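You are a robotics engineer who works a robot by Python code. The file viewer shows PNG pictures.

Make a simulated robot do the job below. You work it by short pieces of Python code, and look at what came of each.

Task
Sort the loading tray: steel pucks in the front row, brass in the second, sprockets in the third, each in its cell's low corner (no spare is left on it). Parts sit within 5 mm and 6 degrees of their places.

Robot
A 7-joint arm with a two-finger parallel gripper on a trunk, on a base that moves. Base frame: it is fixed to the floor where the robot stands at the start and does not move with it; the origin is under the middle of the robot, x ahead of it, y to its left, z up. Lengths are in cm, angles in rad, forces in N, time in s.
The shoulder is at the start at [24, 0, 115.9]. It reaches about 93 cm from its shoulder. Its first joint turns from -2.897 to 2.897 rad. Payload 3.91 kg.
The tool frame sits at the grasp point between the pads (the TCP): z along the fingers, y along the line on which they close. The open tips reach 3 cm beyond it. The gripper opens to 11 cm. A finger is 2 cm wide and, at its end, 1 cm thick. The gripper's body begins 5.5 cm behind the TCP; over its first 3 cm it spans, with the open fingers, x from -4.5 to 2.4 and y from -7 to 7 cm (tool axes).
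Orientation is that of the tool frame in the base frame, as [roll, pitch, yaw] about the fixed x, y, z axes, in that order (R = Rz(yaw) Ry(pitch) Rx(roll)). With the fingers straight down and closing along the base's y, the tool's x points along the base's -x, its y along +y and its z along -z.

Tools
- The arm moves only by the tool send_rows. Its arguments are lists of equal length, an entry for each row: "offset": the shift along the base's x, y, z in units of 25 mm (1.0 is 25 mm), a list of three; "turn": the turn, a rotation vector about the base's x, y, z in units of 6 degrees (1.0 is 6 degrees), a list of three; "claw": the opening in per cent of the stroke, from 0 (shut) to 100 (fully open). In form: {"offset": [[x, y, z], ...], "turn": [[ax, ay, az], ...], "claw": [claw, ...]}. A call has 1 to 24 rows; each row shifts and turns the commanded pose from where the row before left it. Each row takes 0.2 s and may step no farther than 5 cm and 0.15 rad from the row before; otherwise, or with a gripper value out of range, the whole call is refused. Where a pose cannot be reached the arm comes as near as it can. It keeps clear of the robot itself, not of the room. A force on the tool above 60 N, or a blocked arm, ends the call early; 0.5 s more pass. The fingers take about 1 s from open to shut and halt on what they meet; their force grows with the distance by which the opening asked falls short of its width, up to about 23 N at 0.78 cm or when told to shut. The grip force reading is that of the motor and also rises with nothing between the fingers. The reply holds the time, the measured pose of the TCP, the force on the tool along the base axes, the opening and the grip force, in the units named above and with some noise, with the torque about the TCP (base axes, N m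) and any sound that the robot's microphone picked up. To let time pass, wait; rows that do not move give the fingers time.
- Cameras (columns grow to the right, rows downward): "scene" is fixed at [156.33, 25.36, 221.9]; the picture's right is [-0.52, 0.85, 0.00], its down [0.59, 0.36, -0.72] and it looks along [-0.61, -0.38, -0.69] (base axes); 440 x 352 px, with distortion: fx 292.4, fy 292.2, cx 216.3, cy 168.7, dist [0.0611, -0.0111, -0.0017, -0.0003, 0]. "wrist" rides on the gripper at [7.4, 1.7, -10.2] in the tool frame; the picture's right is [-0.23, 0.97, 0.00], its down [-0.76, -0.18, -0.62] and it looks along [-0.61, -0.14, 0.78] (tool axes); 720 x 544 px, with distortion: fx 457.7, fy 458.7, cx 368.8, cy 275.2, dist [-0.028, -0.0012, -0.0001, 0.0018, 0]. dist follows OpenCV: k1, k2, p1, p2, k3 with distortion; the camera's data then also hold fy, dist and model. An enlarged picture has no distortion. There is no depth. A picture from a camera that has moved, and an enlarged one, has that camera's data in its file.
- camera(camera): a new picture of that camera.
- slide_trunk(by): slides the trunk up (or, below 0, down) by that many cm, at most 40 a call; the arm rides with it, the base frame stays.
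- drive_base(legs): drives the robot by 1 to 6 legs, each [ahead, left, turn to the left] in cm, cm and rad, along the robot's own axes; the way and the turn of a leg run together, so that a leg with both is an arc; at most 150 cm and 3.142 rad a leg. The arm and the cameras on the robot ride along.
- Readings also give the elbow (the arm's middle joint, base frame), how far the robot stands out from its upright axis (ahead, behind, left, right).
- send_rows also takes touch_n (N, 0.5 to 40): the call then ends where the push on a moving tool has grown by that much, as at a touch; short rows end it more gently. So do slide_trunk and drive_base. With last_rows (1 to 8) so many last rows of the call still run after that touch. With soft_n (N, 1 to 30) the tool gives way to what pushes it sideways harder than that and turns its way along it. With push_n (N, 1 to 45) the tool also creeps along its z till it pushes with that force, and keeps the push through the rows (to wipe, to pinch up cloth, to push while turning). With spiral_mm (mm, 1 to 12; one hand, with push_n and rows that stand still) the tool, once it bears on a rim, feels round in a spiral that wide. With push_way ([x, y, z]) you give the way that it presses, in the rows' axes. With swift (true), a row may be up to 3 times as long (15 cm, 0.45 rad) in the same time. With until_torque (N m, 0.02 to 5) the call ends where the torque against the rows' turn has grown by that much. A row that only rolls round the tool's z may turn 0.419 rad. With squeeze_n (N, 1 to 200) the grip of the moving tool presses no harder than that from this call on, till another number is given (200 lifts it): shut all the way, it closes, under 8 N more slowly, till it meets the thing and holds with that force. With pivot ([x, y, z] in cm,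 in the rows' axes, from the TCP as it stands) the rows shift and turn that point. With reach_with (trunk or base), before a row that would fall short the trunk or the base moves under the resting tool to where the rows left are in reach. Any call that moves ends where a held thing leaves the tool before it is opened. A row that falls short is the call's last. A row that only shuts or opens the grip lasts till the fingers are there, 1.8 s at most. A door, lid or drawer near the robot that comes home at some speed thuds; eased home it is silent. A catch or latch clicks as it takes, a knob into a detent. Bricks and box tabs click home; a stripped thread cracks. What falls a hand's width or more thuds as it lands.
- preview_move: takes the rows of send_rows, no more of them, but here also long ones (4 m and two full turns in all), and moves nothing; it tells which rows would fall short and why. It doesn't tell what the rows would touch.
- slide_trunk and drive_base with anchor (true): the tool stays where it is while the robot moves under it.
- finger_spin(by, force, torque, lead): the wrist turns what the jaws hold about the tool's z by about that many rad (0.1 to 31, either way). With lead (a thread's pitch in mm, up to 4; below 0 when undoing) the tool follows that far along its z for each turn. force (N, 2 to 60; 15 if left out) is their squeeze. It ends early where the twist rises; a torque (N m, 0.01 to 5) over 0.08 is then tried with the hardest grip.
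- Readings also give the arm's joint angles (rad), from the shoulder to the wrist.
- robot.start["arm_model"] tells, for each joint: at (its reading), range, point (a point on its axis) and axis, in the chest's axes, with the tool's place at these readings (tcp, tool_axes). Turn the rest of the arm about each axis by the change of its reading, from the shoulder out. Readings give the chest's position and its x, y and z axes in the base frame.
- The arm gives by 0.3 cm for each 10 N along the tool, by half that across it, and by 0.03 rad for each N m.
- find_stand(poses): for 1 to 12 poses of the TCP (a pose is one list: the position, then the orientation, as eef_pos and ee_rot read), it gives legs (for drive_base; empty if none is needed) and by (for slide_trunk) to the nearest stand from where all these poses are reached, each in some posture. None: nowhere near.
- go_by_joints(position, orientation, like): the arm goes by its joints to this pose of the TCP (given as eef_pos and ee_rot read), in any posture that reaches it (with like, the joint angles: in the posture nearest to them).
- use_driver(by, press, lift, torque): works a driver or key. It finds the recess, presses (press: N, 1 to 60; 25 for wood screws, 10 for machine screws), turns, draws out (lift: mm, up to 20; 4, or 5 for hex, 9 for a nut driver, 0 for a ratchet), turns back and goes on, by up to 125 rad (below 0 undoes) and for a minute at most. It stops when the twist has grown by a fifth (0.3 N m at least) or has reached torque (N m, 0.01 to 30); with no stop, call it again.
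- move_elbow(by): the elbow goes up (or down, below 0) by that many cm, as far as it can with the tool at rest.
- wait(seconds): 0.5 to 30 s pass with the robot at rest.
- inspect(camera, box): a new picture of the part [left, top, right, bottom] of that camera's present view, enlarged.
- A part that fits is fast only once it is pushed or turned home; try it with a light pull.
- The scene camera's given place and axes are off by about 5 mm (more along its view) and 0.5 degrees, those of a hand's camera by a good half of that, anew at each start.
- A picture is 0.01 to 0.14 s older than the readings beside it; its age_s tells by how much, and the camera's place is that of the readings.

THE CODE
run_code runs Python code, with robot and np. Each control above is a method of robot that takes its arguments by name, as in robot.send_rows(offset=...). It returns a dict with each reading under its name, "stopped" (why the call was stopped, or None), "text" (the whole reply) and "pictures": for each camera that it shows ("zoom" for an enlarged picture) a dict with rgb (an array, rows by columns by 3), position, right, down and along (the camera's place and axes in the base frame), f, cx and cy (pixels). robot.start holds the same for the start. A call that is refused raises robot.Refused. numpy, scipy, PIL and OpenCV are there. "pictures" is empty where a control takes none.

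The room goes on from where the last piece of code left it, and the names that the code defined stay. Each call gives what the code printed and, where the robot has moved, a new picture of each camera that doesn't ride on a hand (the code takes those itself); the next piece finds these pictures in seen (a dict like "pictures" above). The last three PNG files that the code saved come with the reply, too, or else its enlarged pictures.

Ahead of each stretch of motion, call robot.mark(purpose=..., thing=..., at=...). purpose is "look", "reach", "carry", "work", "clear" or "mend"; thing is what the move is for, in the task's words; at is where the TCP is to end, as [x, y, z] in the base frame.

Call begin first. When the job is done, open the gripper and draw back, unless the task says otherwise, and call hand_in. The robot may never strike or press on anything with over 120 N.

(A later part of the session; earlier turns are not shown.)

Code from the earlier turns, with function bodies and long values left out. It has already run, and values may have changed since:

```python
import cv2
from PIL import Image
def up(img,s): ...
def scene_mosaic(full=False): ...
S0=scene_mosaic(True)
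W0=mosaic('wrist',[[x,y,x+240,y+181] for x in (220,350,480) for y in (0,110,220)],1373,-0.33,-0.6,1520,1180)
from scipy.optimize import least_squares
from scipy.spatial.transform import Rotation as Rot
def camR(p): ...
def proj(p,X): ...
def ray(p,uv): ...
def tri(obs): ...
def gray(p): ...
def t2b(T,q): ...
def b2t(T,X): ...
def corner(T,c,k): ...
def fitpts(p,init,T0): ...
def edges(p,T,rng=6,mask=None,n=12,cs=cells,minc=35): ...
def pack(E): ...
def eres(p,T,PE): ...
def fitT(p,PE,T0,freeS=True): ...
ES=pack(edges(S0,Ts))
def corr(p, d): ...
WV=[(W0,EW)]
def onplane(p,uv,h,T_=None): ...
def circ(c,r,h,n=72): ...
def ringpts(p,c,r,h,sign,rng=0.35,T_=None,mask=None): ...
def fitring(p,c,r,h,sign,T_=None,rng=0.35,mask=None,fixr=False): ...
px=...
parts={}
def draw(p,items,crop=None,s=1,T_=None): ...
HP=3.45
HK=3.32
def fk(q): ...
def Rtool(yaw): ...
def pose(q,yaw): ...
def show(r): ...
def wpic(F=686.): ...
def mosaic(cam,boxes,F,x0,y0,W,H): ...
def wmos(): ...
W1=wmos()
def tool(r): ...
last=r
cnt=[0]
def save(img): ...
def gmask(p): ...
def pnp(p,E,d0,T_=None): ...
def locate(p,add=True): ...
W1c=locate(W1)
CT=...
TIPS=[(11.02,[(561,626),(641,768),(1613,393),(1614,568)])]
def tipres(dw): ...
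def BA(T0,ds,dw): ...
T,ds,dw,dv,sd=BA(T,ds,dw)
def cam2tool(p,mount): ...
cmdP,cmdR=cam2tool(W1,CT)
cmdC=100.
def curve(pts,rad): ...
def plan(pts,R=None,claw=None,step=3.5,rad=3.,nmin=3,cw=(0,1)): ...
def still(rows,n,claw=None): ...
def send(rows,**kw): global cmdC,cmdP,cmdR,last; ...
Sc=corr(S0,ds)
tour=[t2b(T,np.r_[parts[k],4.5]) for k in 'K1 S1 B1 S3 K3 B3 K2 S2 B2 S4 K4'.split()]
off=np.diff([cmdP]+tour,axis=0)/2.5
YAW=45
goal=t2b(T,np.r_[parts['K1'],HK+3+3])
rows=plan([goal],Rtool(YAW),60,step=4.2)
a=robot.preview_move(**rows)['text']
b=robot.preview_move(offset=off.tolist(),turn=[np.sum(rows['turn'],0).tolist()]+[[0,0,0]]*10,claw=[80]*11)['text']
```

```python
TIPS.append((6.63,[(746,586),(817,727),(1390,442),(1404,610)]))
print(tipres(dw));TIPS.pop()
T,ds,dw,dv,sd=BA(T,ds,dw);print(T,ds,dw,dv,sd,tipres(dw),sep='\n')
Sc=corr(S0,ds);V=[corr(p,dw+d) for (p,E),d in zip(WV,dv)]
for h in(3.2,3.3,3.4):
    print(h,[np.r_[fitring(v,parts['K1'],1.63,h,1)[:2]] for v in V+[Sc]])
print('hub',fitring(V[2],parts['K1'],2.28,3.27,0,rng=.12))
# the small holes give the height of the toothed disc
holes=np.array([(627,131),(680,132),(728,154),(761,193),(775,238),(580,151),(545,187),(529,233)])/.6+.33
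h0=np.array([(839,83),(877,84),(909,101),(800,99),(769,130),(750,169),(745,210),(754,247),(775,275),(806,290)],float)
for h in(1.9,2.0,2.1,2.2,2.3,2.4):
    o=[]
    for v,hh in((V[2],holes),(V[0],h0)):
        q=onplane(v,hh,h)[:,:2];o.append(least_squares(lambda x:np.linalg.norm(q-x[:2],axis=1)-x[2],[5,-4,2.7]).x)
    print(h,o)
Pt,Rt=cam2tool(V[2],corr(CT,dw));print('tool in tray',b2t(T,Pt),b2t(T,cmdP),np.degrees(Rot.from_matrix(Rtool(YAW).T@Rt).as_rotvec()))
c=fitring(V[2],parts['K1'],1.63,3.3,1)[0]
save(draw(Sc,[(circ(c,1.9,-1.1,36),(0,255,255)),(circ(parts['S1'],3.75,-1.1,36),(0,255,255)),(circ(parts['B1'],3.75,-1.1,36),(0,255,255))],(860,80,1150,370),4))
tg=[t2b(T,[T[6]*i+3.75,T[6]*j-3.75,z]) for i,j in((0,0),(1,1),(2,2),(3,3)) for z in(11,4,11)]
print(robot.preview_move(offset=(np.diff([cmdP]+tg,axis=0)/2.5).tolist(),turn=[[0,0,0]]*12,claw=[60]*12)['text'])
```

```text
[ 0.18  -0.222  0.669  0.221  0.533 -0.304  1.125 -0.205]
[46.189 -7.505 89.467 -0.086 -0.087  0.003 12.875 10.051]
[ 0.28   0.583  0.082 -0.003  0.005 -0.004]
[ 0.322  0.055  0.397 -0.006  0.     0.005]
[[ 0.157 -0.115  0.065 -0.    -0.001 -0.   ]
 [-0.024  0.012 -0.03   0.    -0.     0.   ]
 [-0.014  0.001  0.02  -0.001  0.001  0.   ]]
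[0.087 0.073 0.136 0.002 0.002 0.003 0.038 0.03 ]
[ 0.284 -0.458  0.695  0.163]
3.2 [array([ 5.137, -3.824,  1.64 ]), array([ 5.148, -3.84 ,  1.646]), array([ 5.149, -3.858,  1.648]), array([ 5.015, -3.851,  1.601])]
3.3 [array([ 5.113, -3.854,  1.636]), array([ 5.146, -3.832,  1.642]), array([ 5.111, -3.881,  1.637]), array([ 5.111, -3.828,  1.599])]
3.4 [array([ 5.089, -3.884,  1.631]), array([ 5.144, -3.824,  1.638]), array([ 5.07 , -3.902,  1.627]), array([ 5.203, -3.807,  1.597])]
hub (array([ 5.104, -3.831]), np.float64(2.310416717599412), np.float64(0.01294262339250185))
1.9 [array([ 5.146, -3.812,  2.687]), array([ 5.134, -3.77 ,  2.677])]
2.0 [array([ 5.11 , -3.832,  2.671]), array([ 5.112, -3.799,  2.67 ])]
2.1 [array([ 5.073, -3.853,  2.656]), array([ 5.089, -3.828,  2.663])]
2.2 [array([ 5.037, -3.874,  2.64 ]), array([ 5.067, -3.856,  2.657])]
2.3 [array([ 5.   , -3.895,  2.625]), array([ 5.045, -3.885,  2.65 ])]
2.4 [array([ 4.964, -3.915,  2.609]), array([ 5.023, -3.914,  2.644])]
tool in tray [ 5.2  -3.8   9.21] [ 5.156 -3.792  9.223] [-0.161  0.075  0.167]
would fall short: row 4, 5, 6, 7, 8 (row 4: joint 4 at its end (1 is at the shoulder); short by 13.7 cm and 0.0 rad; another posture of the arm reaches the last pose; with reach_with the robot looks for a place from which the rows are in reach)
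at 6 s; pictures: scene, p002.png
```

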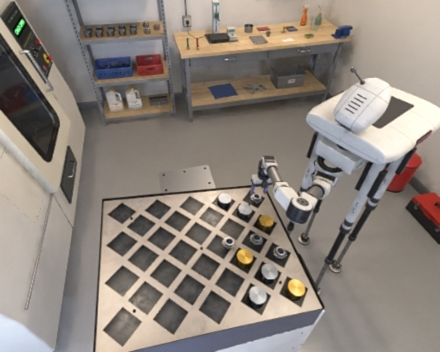

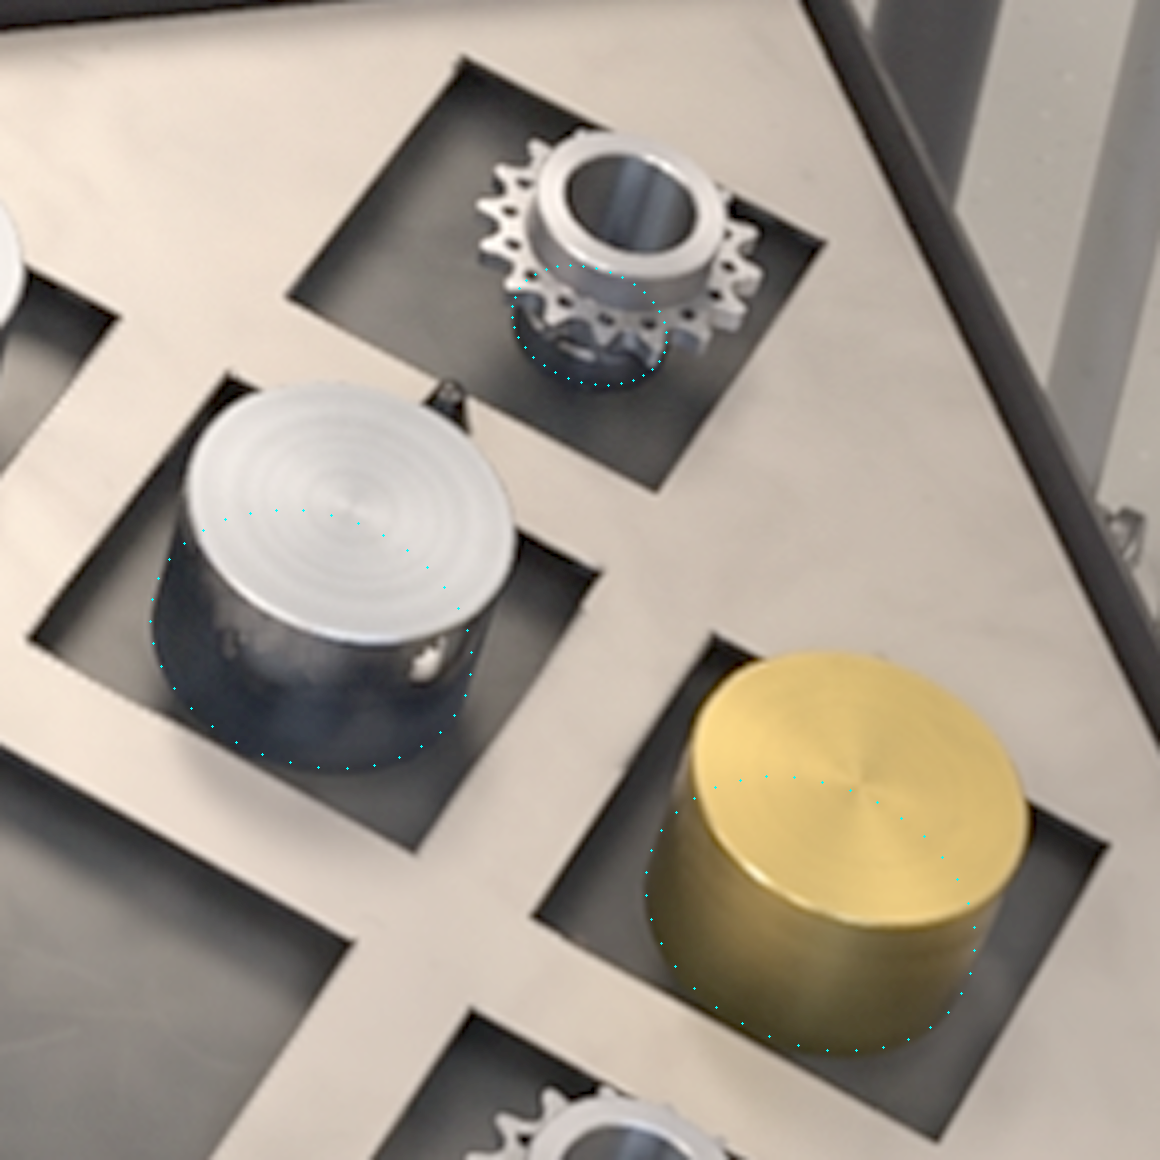

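```python
HK=3.28;RK=1.98;RP=3.75
for k,(c,uv) in px.items():
    h,r_,sg=(HK,1.62,1) if k[0]=='K' else (HP,3.74,0)
    parts[k]=fitring(Sc,onplane(Sc,uv,h),r_,h,sg)[0]
parts['K1']=np.array([5.12,-3.85])
ZK=5.22
g=t2b(T,np.r_[parts['K1']-[.04,0],ZK])
robot.mark(purpose='reach',thing='sprocket',at=g.tolist())
send(still(still(plan([g],nmin=4),1),1,0))
W3=wmos();W3c=locate(W3);save(up(W3['rgb'],0.6))
print(fitring(W3c,parts['K1'],1.63,HK,1),b2t(T,cam2tool(W3c,corr(CT,dw))[0]),b2t(T,cmdP))
def szoom(q,w=50):
    u=proj(dict(Sc,f=292.4,cx=216.3,cy=168.7),t2b(T,q))
    return robot.inspect(camera='scene',box=[int(u[0]-w/2),int(u[1]-w*.4),int(u[0]+w/2),int(u[1]+w*.4)])['pictures']['zoom']
save(up(szoom(np.r_[parts['K1'],3])['rgb'],2))
```

```text
{'stopped': None, 't': 8.7, 'eef_pos': [50.93, -10.97, 95.54], 'ee_rot': [-3.024, -0.005, -2.356], 'ft_force': [0.4, 0.3, 0.7], 'mean force': [-0.11, 0.16, 0.19], 'ft_torque': [-0.02, 0.02, 0.0], 'finger_gap': 4.58, 'grasp_force': 23.3, 'joint angles': [-0.337, 1.794, 1.649, 2.492, 1.62, 1.361, -0.162], 'elbow': [74.85, 14.74, 123.51], "joints allow a turn about the tool's z of": [3.142, -2.793], 'robot x, y, heading': [17.63, 27.29, -0.353]}
cmd [ 50.796 -10.855  95.42 ] err [ 0.134 -0.115  0.12 ]
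pnp 97 85 0.61 [0.289 0.09  0.479] [-8.243  0.285  5.21 ]
(array([ 5.114, -3.925]), np.float64(1.6227909393860056), np.float64(0.009528020941636184)) [ 5.145 -3.84   5.178] [ 5.08 -3.85  5.22]
at 9 s; pictures: scene, p003.png, p004.png
```

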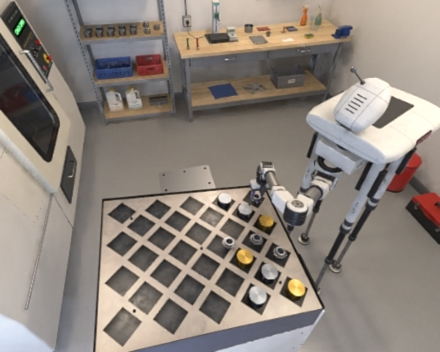

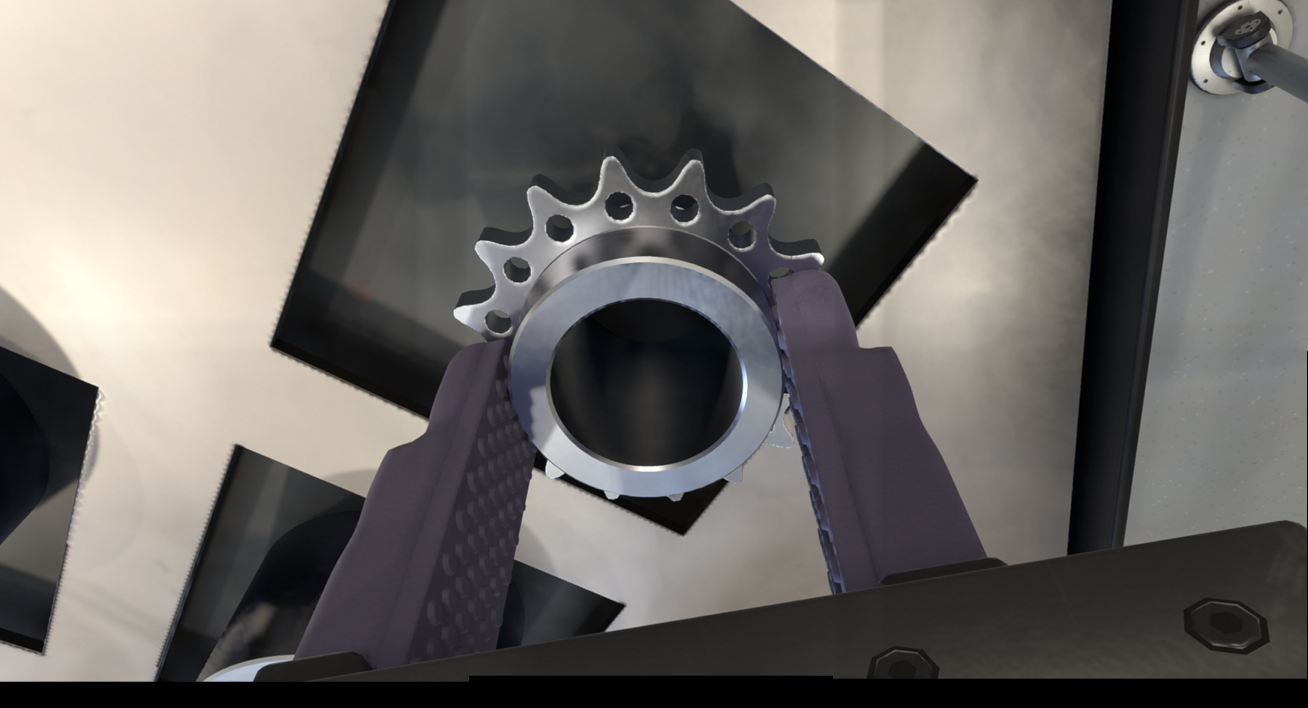

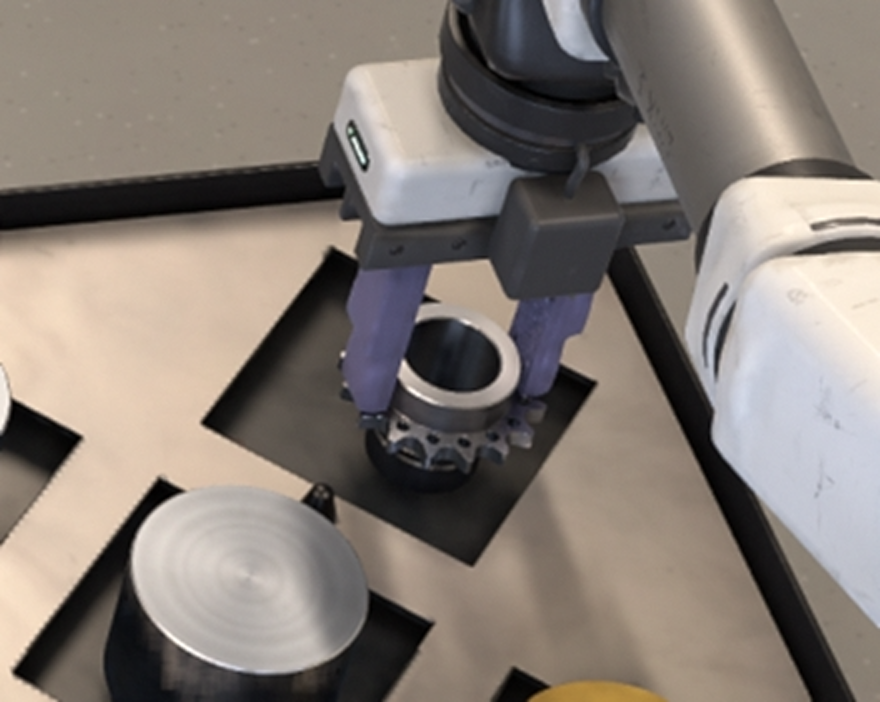

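```python
NAME={'K':'sprocket','S':'steel puck','B':'brass puck'}
def seat(k,cell,gap=0.):
    r_=(RK if k[0]=='K' else RP)+gap;return np.array(cell)*T[6]+[r_,-r_]
def carry(k,cell,lift=6.5,hov=0.45,step=3.5,gap=0.55):
    a=b2t(T,cmdP);z=ZK if k[0]=='K' else ZP;b=seat(k,cell,gap)
    rows=plan([t2b(T,q) for q in(np.r_[a[:2],z+lift],np.r_[b,z+lift],np.r_[b,z+hov])],Rtool(YAW),step=step,rad=3.)
    pv=robot.preview_move(**rows)['text']
    if pv!='every row is in reach': raise RuntimeError(pv)
    robot.mark(purpose='carry',thing=NAME[k[0]],at=t2b(T,np.r_[seat(k,cell),z]).tolist())
    return send(still(rows,2))
def held(k,guess=None):
    # top circle of the part in the tray frame, its height found from its known radius
    W=wmos();Wc=locate(W,add=False);Pt,Rt=cam2tool(Wc,corr(CT,dw));t=b2t(T,Pt)
    if k[0]=='K': r0,h,sg=1.623,t[2]-ZK+.04+HK,1
    else: r0,h,sg=3.74,t[2]-ZP+HP,0
    c,r_,e=fitring(Wc,t[:2],r0,h,sg,mask=None if k[0]=='K' else W['mask'])
    hc=b2t(T,Wc['position'])[2];h2=hc-(hc-h)*r0/r_
    print('tool',t,'cmd',b2t(T,cmdP),'kin',b2t(T,cam2tool(W,CT)[0]),'tilt',np.degrees(Rot.from_matrix(Rtool(YAW).T@Rt).as_rotvec()))
    print('part',c,'r',round(r_,3),'e',round(e,3),'h',round(h,2),'h by size',round(h2,2))
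    save(up(draw(Wc,[(circ(c,r_,h,200),(255,0,0))]),0.6))
    return c,t
carry('K1',(2,0))
c,t=held('K1');print('gap',c-seat('K1',(2,0)))
save(up(szoom(np.r_[c,3])['rgb'],2))
```

```text
{'stopped': None, 't': 12.2, 'eef_pos': [73.87, -9.53, 97.87], 'ee_rot': [-3.021, -0.002, -2.356], 'ft_force': [0.3, 0.4, -1.6], 'mean force': [0.01, 0.16, -2.27], 'ft_torque': [0.03, 0.0, -0.02], 'finger_gap': 4.58, 'grasp_force': 23.4, 'joint angles': [-0.716, 1.703, 1.585, 2.1, 1.56, 1.421, 0.614], 'elbow': [74.45, 28.36, 120.6], "joints allow a turn about the tool's z of": [2.269, -3.491], 'robot x, y, heading': [17.63, 27.3, -0.353]}
cmd [73.87  -9.334 97.757] err [ 0.    -0.196  0.113]
pnp 154 133 0.59 [ 0.238 -0.099  0.454] [-8.848 -1.125  4.348]
tool [28.375 -2.518  5.641] cmd [28.28 -2.53  5.67] kin [28.369 -2.403  5.759] tilt [-0.059 -0.023  0.192]
part [28.333 -2.591] r 1.622 e 0.015 h 3.74 h by size 3.73
gap [ 0.603 -0.611]
at 12 s; pictures: scene, p005.png, p006.png
```

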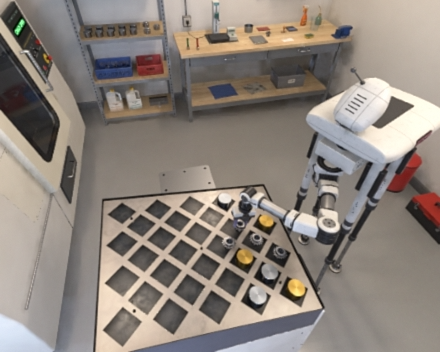

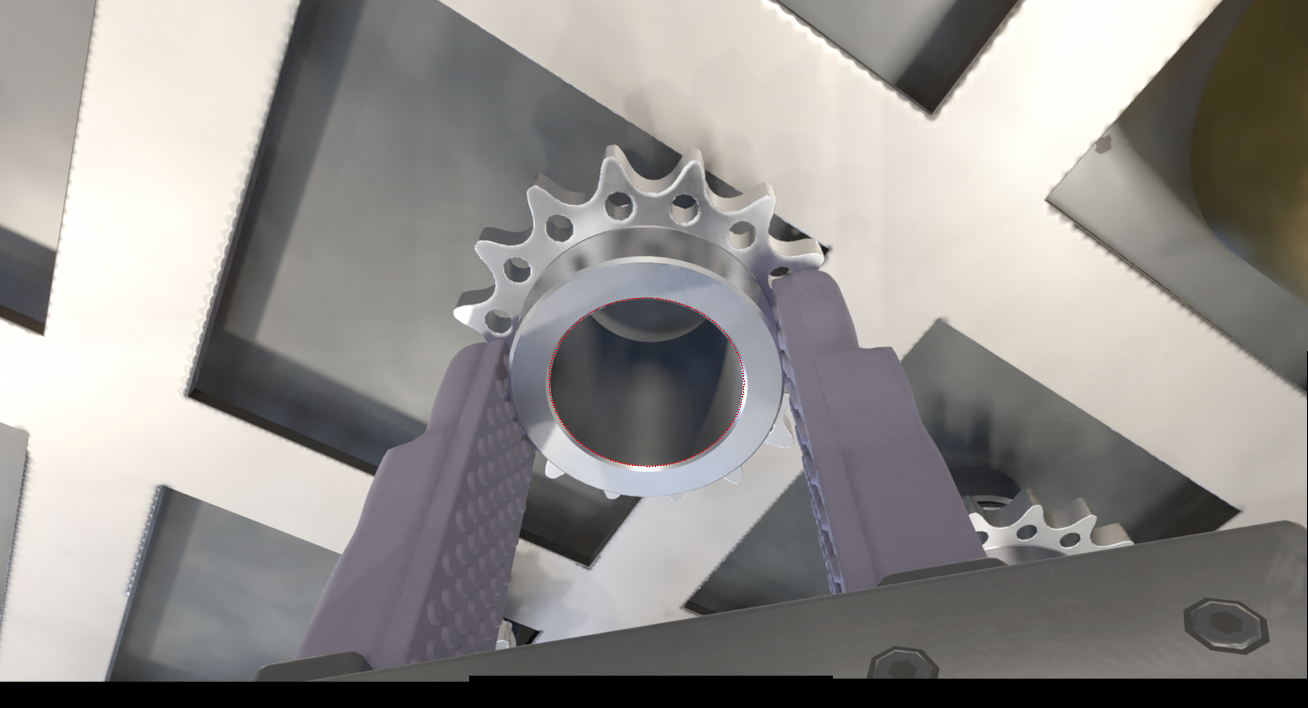

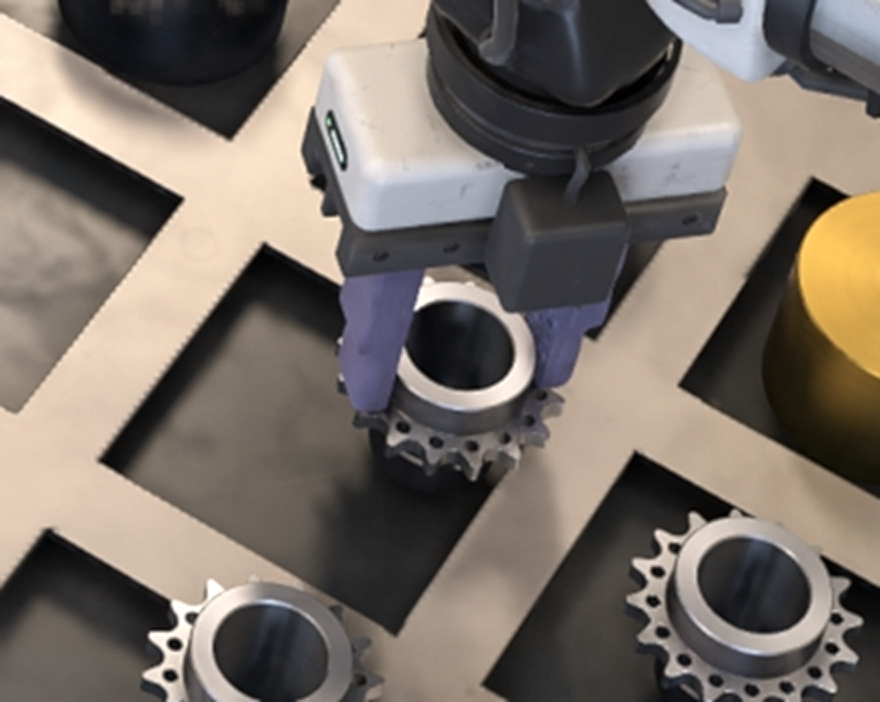

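```python
def setdown(k,cell,c,t,gap=0.05,dz=0.):
    a=b2t(T,cmdP);d=seat(k,cell,gap)-c
    z=a[2]-(t[2]-((ZK-.04) if k[0]=='K' else ZP))+dz
    pts=[t2b(T,np.r_[a[:2]+d,a[2]-.12]),t2b(T,np.r_[a[:2]+d,z])]
    robot.mark(purpose='carry',thing=NAME[k[0]],at=pts[-1].tolist())
    return send(still(plan(pts,nmin=4,rad=.2),2))
setdown('K1',(2,0),c,t,dz=-.06)
c,t=held('K1');print('gap',c-seat('K1',(2,0)))
```

```text
{'stopped': None, 't': 13.5, 'eef_pos': [73.42, -8.97, 97.3], 'ee_rot': [-3.02, -0.001, -2.356], 'ft_force': [1.0, 0.9, 0.8], 'mean force': [0.65, 0.2, 0.04], 'ft_torque': [-0.02, -0.02, 0.0], 'finger_gap': 4.58, 'grasp_force': 22.8, 'joint angles': [-0.728, 1.7, 1.593, 2.124, 1.573, 1.412, 0.6], 'elbow': [74.17, 28.72, 120.32], "joints allow a turn about the tool's z of": [2.269, -3.491], 'robot x, y, heading': [17.63, 27.3, -0.353]}
cmd [73.364 -8.824 97.144] err [ 0.056 -0.146  0.156]
pnp 144 123 0.56 [0.25  0.066 0.446] [-8.575  1.67   6.247]
tool [27.826 -2.018  5.234] cmd [27.727 -1.969  5.149] kin [27.741 -2.008  5.246] tilt [-0.134 -0.106  0.153]
part [27.784 -2.089] r 1.623 e 0.019 h 3.33 h by size 3.33
gap [ 0.054 -0.109]
at 14 s; pictures: scene, p007.png
```

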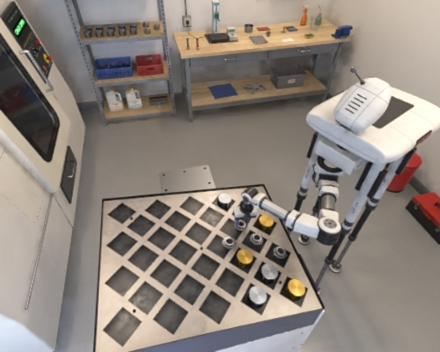

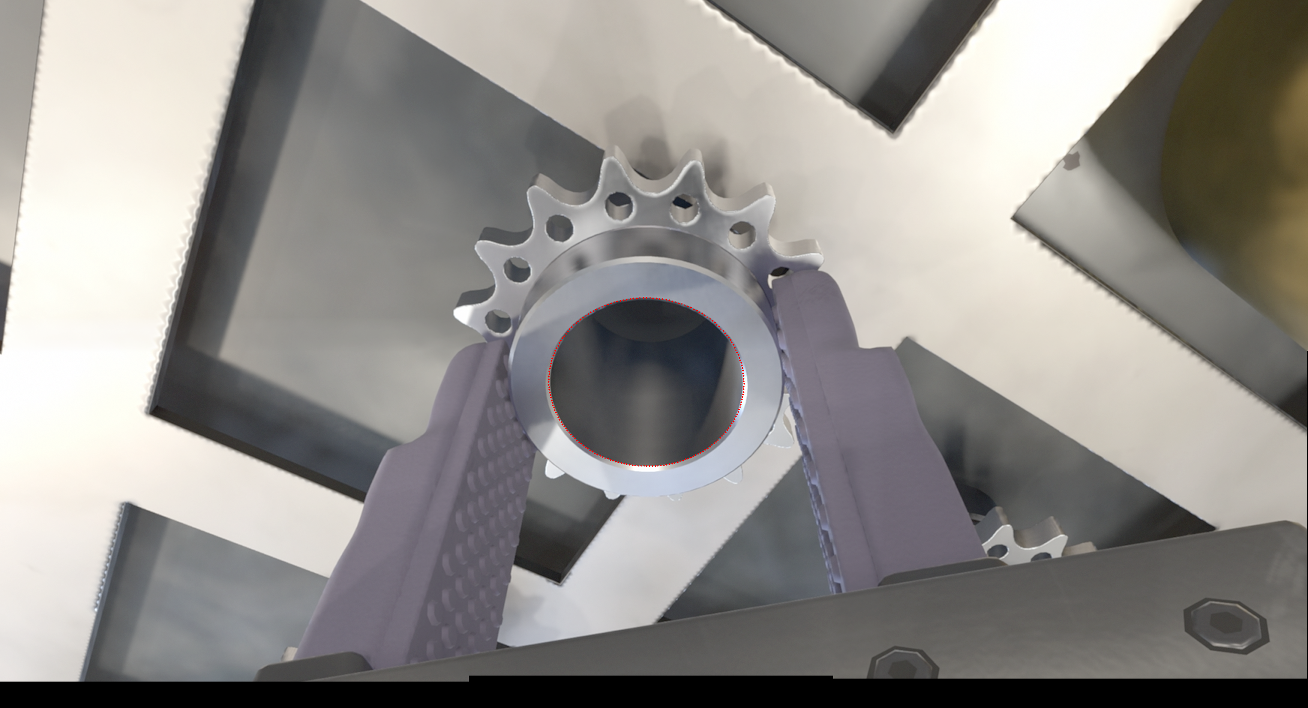

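```python
ZP=3.55
def release_rows(k):
    c=58. if k[0]=='K' else 82.
    return dict(offset=[[0,0,0]],turn=[[0,0,0]],claw=[c])
a=b2t(T,cmdP)
robot.mark(purpose='clear',thing='sprocket',at=t2b(T,np.r_[a[:2],8.5]).tolist())
send(release_rows('K1'))
g=t2b(T,np.r_[parts['S1'],8.7])
robot.mark(purpose='reach',thing='steel puck',at=g.tolist())
send(plan([t2b(T,np.r_[a[:2],8.3]),g+[4.5,-.5,0]],claw=85,rad=2.5,nmin=5))
last=robot.drive_base(legs=[[-4.4,-1.1,0]]);show(last)
W4=wmos();cmdP,cmdR=cam2tool(W4,CT)
W4c=locate(W4);save(up(W4['rgb'],0.6))
print(b2t(T,cmdP),b2t(T,cam2tool(W4c,corr(CT,dw))[0]),np.degrees(Rot.from_matrix(Rtool(YAW).T@cmdR).as_rotvec()))
print(parts['S1'],fitring(W4c,parts['S1'],3.74,HP,0,mask=W4['mask']))
```

```text
{'stopped': None, 't': 14.3, 'eef_pos': [73.39, -8.97, 97.29], 'ee_rot': [-3.019, -0.002, -2.356], 'ft_force': [0.0, -0.2, 3.1], 'mean force': [0.51, 0.06, 1.89], 'ft_torque': [0.02, 0.0, 0.01], 'finger_gap': 6.34, 'grasp_force': 0.0, 'joint angles': [-0.728, 1.7, 1.595, 2.124, 1.573, 1.412, 0.6], 'elbow': [74.17, 28.72, 120.32], "joints allow a turn about the tool's z of": [2.269, -3.491], 'robot x, y, heading': [17.63, 27.29, -0.353]}
cmd [73.364 -8.824 97.144] err [ 0.026 -0.146  0.146]
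{'stopped': None, 't': 15.7, 'eef_pos': [67.78, -12.28, 100.15], 'ee_rot': [-3.02, 0.001, -2.355], 'ft_force': [-0.6, -0.6, 0.3], 'ft_torque': [0.02, 0.03, 0.0], 'finger_gap': 9.34, 'grasp_force': 0.1, 'joint angles': [-0.609, 1.754, 1.532, 2.18, 1.511, 1.445, 0.422], 'elbow': [75.22, 24.69, 122.7], "joints allow a turn about the tool's z of": [2.443, -3.491], 'robot x, y, heading': [17.63, 27.3, -0.353]}
cmd [ 67.694 -12.087 100.072] err [ 0.086 -0.193  0.078]
{'stopped': None, 't': 16.9, 'eef_pos': [63.21, -11.73, 100.17], 'ee_rot': [-3.02, 0.0, -2.355], 'ft_force': [-0.1, 0.5, 0.9], 'ft_torque': [-0.05, 0.0, 0.0], 'finger_gap': 9.34, 'grasp_force': 0.1, 'joint angles': [-0.609, 1.754, 1.532, 2.18, 1.511, 1.445, 0.424], 'elbow': [70.57, 24.91, 122.76], 'robot x, y, heading': [12.89, 27.93, -0.349]}
pnp 162 134 0.73 [ 0.402 -0.017  0.501] [-2.948 -1.919  4.837]
[17.968 -5.007  8.917] [17.923 -4.972  8.77 ] [0.131 0.096 0.201]
[17.828 -4.977] (array([17.803, -4.944]), np.float64(3.7423525160381907), np.float64(0.00786238804189221))
at 17 s; pictures: scene, p008.png
```

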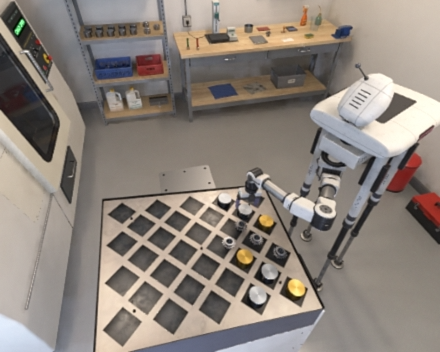

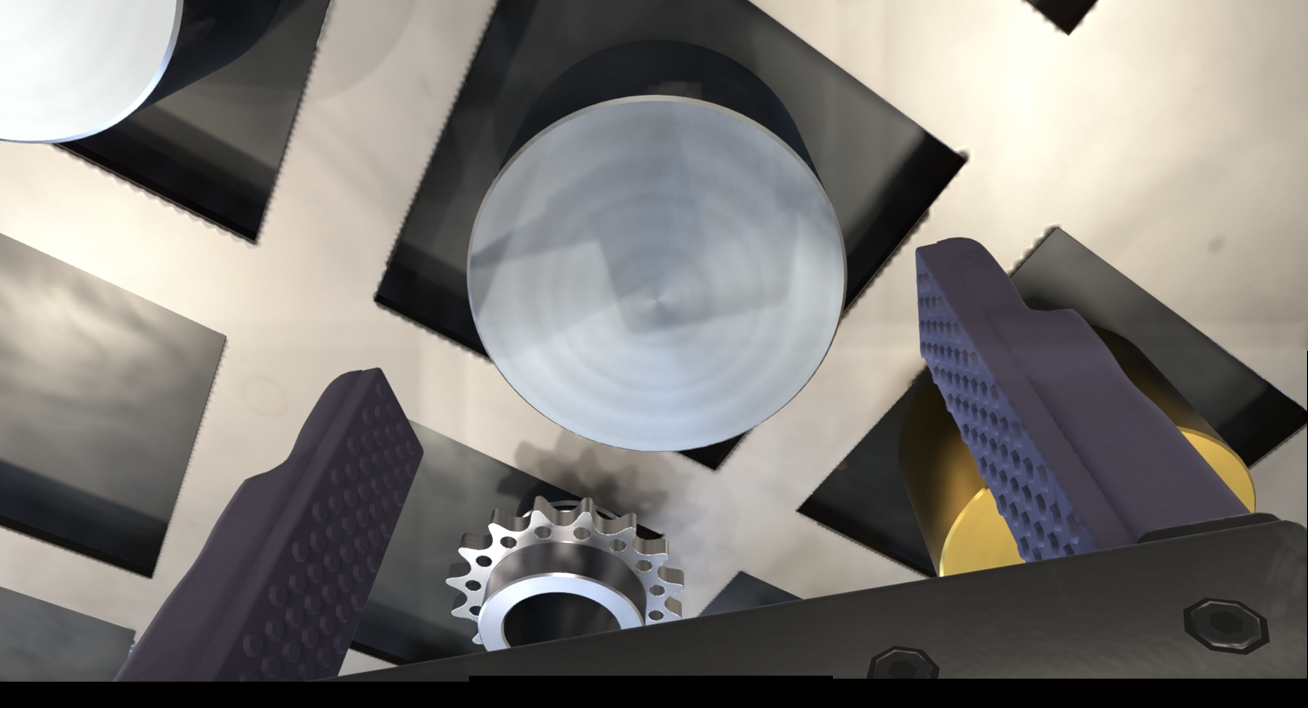

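```python
g=t2b(T,np.r_[parts['S1'],ZP+.08])
robot.mark(purpose='reach',thing='steel puck',at=g.tolist())
send(still(still(plan([g],Rtool(YAW),nmin=4),1),1,0))
c,t=held('S1')
robot.mark(purpose='carry',thing='steel puck',at=t2b(T,np.r_[seat('S1',(0,0)),ZP]).tolist())
send(still(plan([t2b(T,np.r_[parts['S1'],ZP+1.4])],nmin=3),3))
c,t=held('S1')
```

```text
{'stopped': None, 't': 19.2, 'eef_pos': [63.57, -12.12, 94.83], 'ee_rot': [-3.021, 0.0, -2.355], 'ft_force': [0.4, -0.5, 0.5], 'mean force': [-0.23, 0.23, 0.0], 'ft_torque': [0.18, 0.04, -0.14], 'finger_gap': 7.44, 'grasp_force': 23.1, 'joint angles': [-0.585, 1.693, 1.656, 2.171, 1.63, 1.381, 0.405], 'elbow': [71.09, 24.26, 120.08], "joints allow a turn about the tool's z of": [2.443, -3.316], 'robot x, y, heading': [12.87, 27.93, -0.349]}
cmd [ 63.633 -12.023  95.04 ] err [-0.063 -0.097 -0.21 ]
pnp 87 71 0.9 [0.372 0.022 0.516] [-3.666 -1.747  4.142]
tool [17.752 -4.959  3.326] cmd [17.828 -4.977  3.63 ] kin [17.742 -4.995  3.454] tilt [0.088 0.206 0.238]
part [17.955 -4.869] r 3.833 e 0.001 h 3.23 h by size 3.47
{'stopped': None, 't': 20.5, 'eef_pos': [63.44, -12.24, 96.13], 'ee_rot': [-3.023, -0.002, -2.355], 'ft_force': [0.4, -0.3, -17.1], 'mean force': [-0.15, 0.17, -16.48], 'ft_torque': [0.07, 0.03, 0.01], 'finger_gap': 7.44, 'grasp_force': 23.3, 'joint angles': [-0.592, 1.71, 1.627, 2.176, 1.597, 1.396, 0.41], 'elbow': [71.07, 24.39, 120.65], "joints allow a turn about the tool's z of": [2.443, -3.316], 'robot x, y, heading': [12.87, 27.93, -0.349]}
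cmd [ 63.519 -11.91   96.35 ] err [-0.079 -0.33  -0.22 ]
pnp 100 83 0.86 [0.364 0.035 0.579] [-4.341 -2.264  3.811]
tool [17.807 -4.945  4.608] cmd [17.828 -4.977  4.95 ] kin [17.742 -4.998  4.773] tilt [-0.049  0.193  0.232]
part [18.009 -4.852] r 3.832 e 0.002 h 4.51 h by size 4.75
at 21 s; pictures: scene, p009.png, p010.png
```

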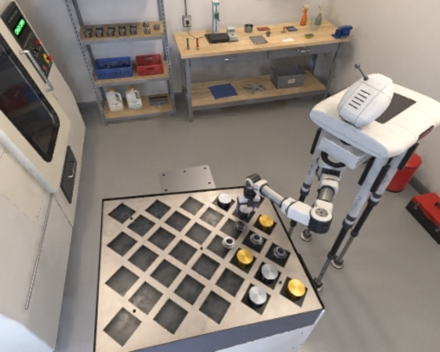

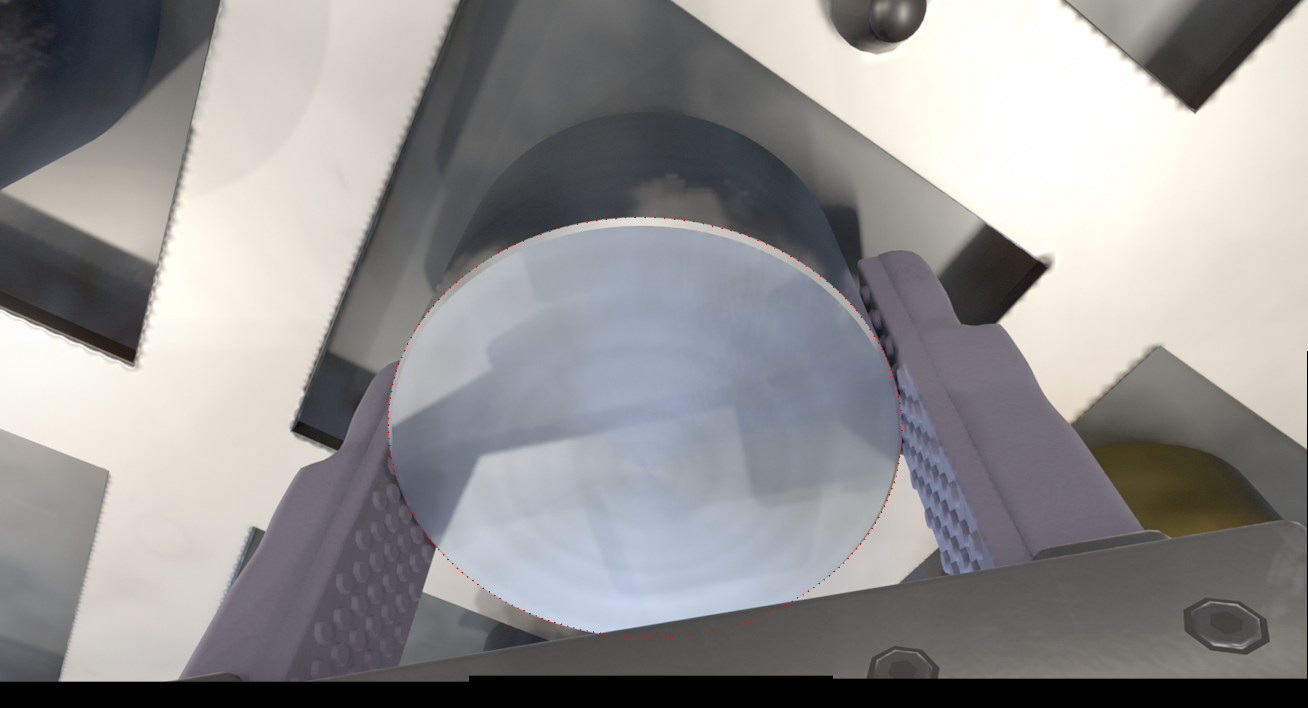

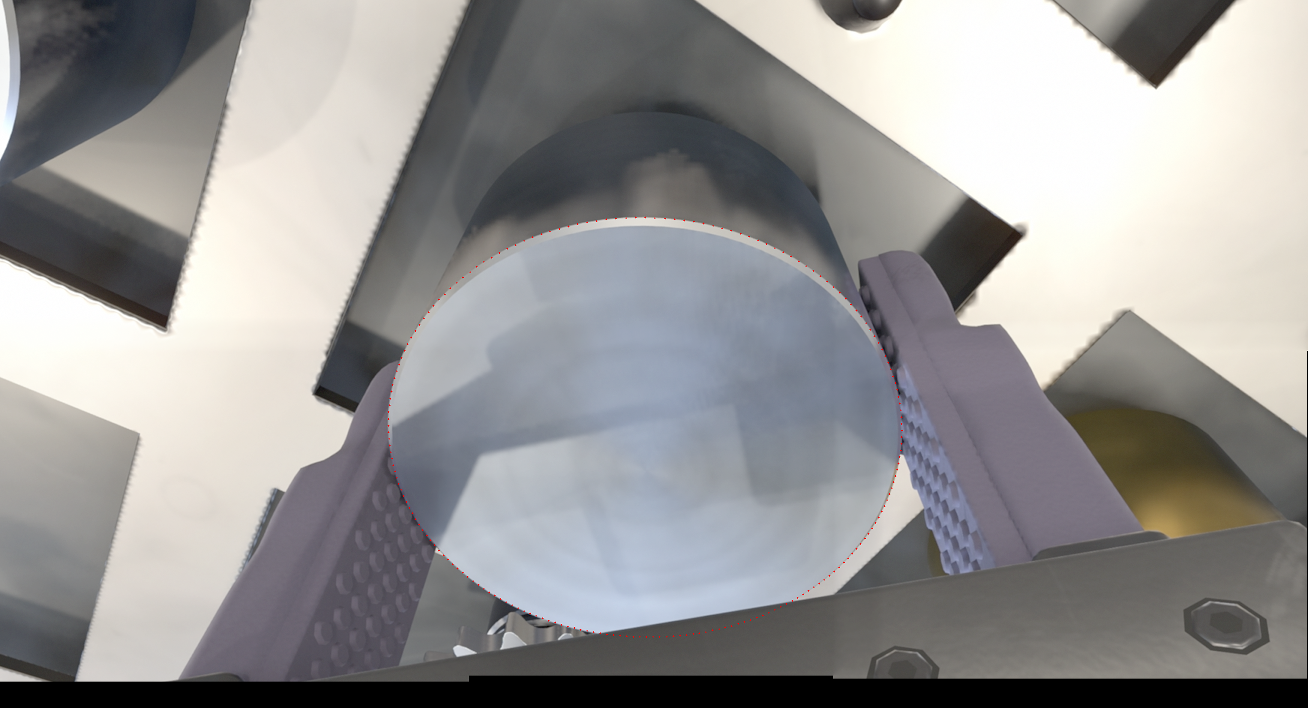

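```python
cmdP=t2b(T,b2t(T,cmdP)+[-.03,.02,-.3]);zg=3.33
def held(k,pic=True):
    W=wmos();Wc=locate(W,add=False);Pt,Rt=cam2tool(Wc,corr(CT,dw));t=b2t(T,Pt)
    if k[0]=='K': r0,h,sg=1.623,t[2]-zg+HK,1
    else: r0,h,sg=3.745,t[2]-zg+HP,0
    mk=None if k[0]=='K' else W['mask']
    c,r_,e=fitring(Wc,t[:2],r0,h,sg,mask=mk)
    hc=b2t(T,Wc['position'])[2];h2=hc-(hc-h)*r0/r_
    print('tool',t,'cmd',b2t(T,cmdP),'kin',b2t(T,cam2tool(W,CT)[0]),'tilt',np.degrees(Rot.from_matrix(Rtool(YAW).T@Rt).as_rotvec()))
    print('part',c,'r',round(r_,3),'e',round(e,3),'h',round(h,2),'h by size',round(h2,2))
    if pic: save(up(draw(Wc,[(circ(c,r_,h,200),(255,0,0))]),0.45))
    assert abs(h-h2)<.25 and np.linalg.norm(c-t[:2])<.45 and np.linalg.norm(t-b2t(T,cmdP))<.5
    return c,t
def carry(k,cell,lift=6.5,hov=0.45,step=3.5,gap=0.55):
    a=b2t(T,cmdP);z=zg;b=seat(k,cell,gap)
    rows=plan([t2b(T,q) for q in(np.r_[a[:2],z+lift],np.r_[b,z+lift],np.r_[b,z+hov])],Rtool(YAW),step=step,rad=min(3.,lift-2.3))
    pv=robot.preview_move(**rows)['text']
    if pv!='every row is in reach': raise RuntimeError(pv)
    robot.mark(purpose='carry',thing=NAME[k[0]],at=t2b(T,np.r_[seat(k,cell),z]).tolist())
    return send(still(rows,2))
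def setdown(k,cell,c,t,gap=0.04,dz=0.):
    a=b2t(T,cmdP);d=seat(k,cell,gap)-c
    z=a[2]-(t[2]-zg)+dz
    pts=[t2b(T,np.r_[a[:2]+d,a[2]-.1]),t2b(T,np.r_[a[:2]+d,z])]
    robot.mark(purpose='carry',thing=NAME[k[0]],at=pts[-1].tolist())
    return send(still(plan(pts,nmin=4,rad=.2),2))
def show(r):
    print({k:r[k] for k in r if k not in('pictures','text','chest axes','chest position','stands out','trunk travel left (down, up)','ee_rot','robot x, y, heading',"joints allow a turn about the tool's z of")})
carry('S1',(0,0),lift=4.8,step=3.)
c,t=held('S1');print('gap',c-seat('S1',(0,0)))
setdown('S1',(0,0),c,t)
c,t=held('S1');print('gap',c-seat('S1',(0,0)))
```

```text
{'stopped': None, 't': 23.1, 'eef_pos': [50.17, -11.79, 93.97], 'ft_force': [-0.4, -0.3, -18.2], 'mean force': [0.01, -0.03, -17.34], 'ft_torque': [0.03, 0.04, 0.01], 'finger_gap': 7.44, 'grasp_force': 23.3, 'joint angles': [-0.394, 1.714, 1.674, 2.416, 1.676, 1.398, -0.031], 'elbow': [70.9, 17.47, 120.37]}
cmd [ 50.144 -11.433  93.962] err [ 0.026 -0.357  0.008]
pnp 59 51 0.41 [ 0.193 -0.148  0.582] [-7.019 -0.066  6.274]
tool [ 4.41  -4.481  3.792] cmd [ 4.3  -4.3   3.78] kin [ 4.367 -4.352  4.053] tilt [-0.042 -0.069  0.138]
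part [ 4.469 -4.47 ] r 3.755 e 0.001 h 3.91 h by size 3.94
gap [ 0.719 -0.72 ]
{'stopped': None, 't': 24.3, 'eef_pos': [49.54, -10.99, 93.47], 'ft_force': [1.1, -4.7, -15.4], 'mean force': [0.77, -3.32, -15.34], 'ft_torque': [-0.04, 0.04, -0.01], 'finger_gap': 7.44, 'grasp_force': 23.1, 'joint angles': [-0.396, 1.709, 1.689, 2.445, 1.698, 1.391, -0.061], 'elbow': [71.22, 17.72, 120.48]}
cmd [ 49.508 -10.8    93.386] err [ 0.032 -0.19   0.084]
pnp 55 53 0.76 [ 0.378 -0.163  0.579] [-10.176  -3.652  -4.295]
tool [ 3.662 -3.787  3.299] cmd [ 3.621 -3.62   3.318] kin [ 3.675 -3.783  3.543] tilt [ 0.692  0.008 -0.083]
part [ 3.737 -3.789] r 3.759 e 0.013 h 3.42 h by size 3.45
gap [-0.013 -0.039]
at 24 s; pictures: scene, p011.png, p012.png
```

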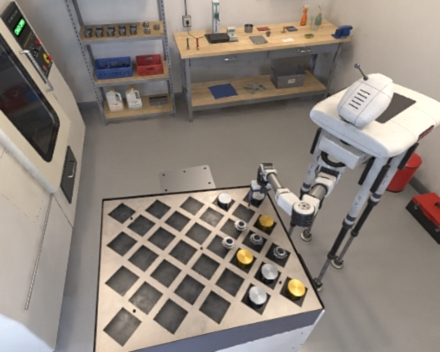

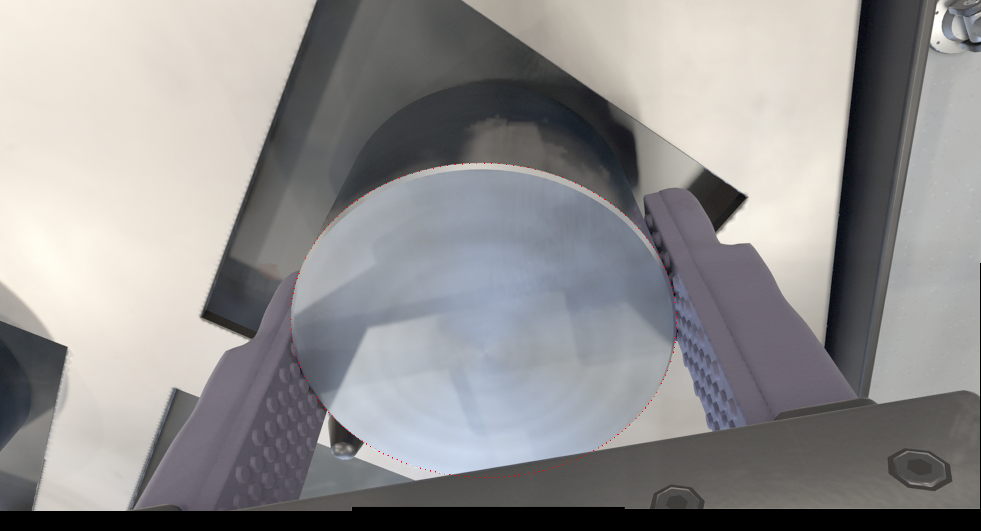

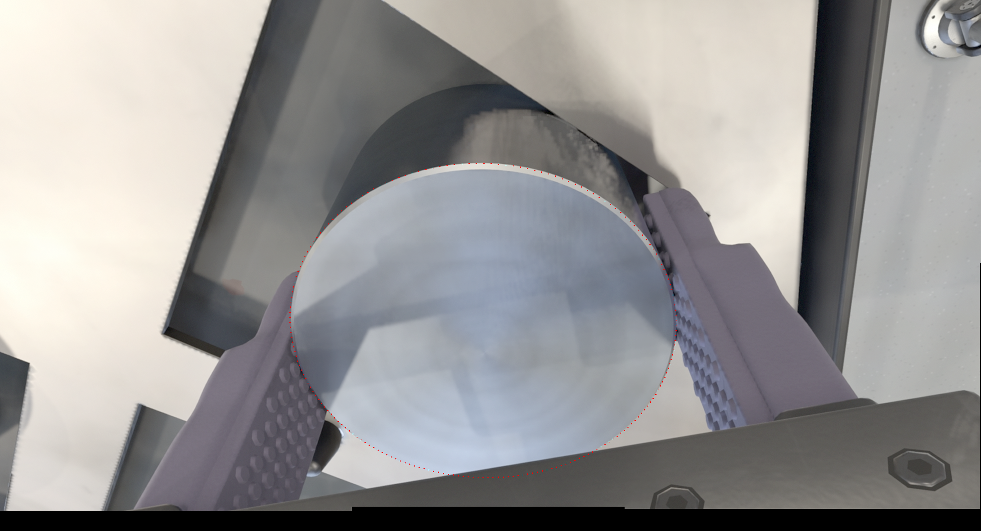

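```python
def lower(d):
    return send(still(plan([t2b(T,b2t(T,cmdP)-[0,0,d])],nmin=2),2))
lower(.2)
def pnp(p,E,d0,T_=None):
    T_=T if T_ is None else T_
    rob=lambda r:np.sign(r)*np.sqrt(np.log1p(r*r))
    d=d0
    for sc in(8,2):
        d=least_squares(lambda d:np.r_[rob(eres(corr(p,d),T_,E)/sc),(d-dw)[:3]/.2,(d-dw)[3:]/.002],d,x_scale='jac').x
    return d
c,t=held('S1',False);print('gap',c-seat('S1',(0,0)))
```

```text
{'stopped': None, 't': 25.2, 'eef_pos': [49.5, -11.19, 93.44], 'ft_force': [1.8, -4.8, -11.7], 'mean force': [1.11, -3.61, -11.96], 'ft_torque': [-0.01, 0.01, -0.02], 'finger_gap': 7.44, 'grasp_force': 23.1, 'joint angles': [-0.394, 1.709, 1.691, 2.443, 1.7, 1.393, -0.061], 'elbow': [71.12, 17.47, 120.24]}
cmd [ 49.525 -10.817  93.188] err [-0.025 -0.373  0.252]
pnp 48 46 0.59 [0.285 0.138 0.534] [-5.771  0.922  4.195]
tool [ 3.667 -3.79   3.314] cmd [ 3.621 -3.62   3.118] kin [ 3.524 -3.844  3.369] tilt [0.131 0.119 0.045]
part [ 3.731 -3.783] r 3.754 e 0.002 h 3.43 h by size 3.46
gap [-0.019 -0.033]
at 25 s; pictures: scene, 141_zoom.png, 142_zoom.png, 143_zoom.png
```

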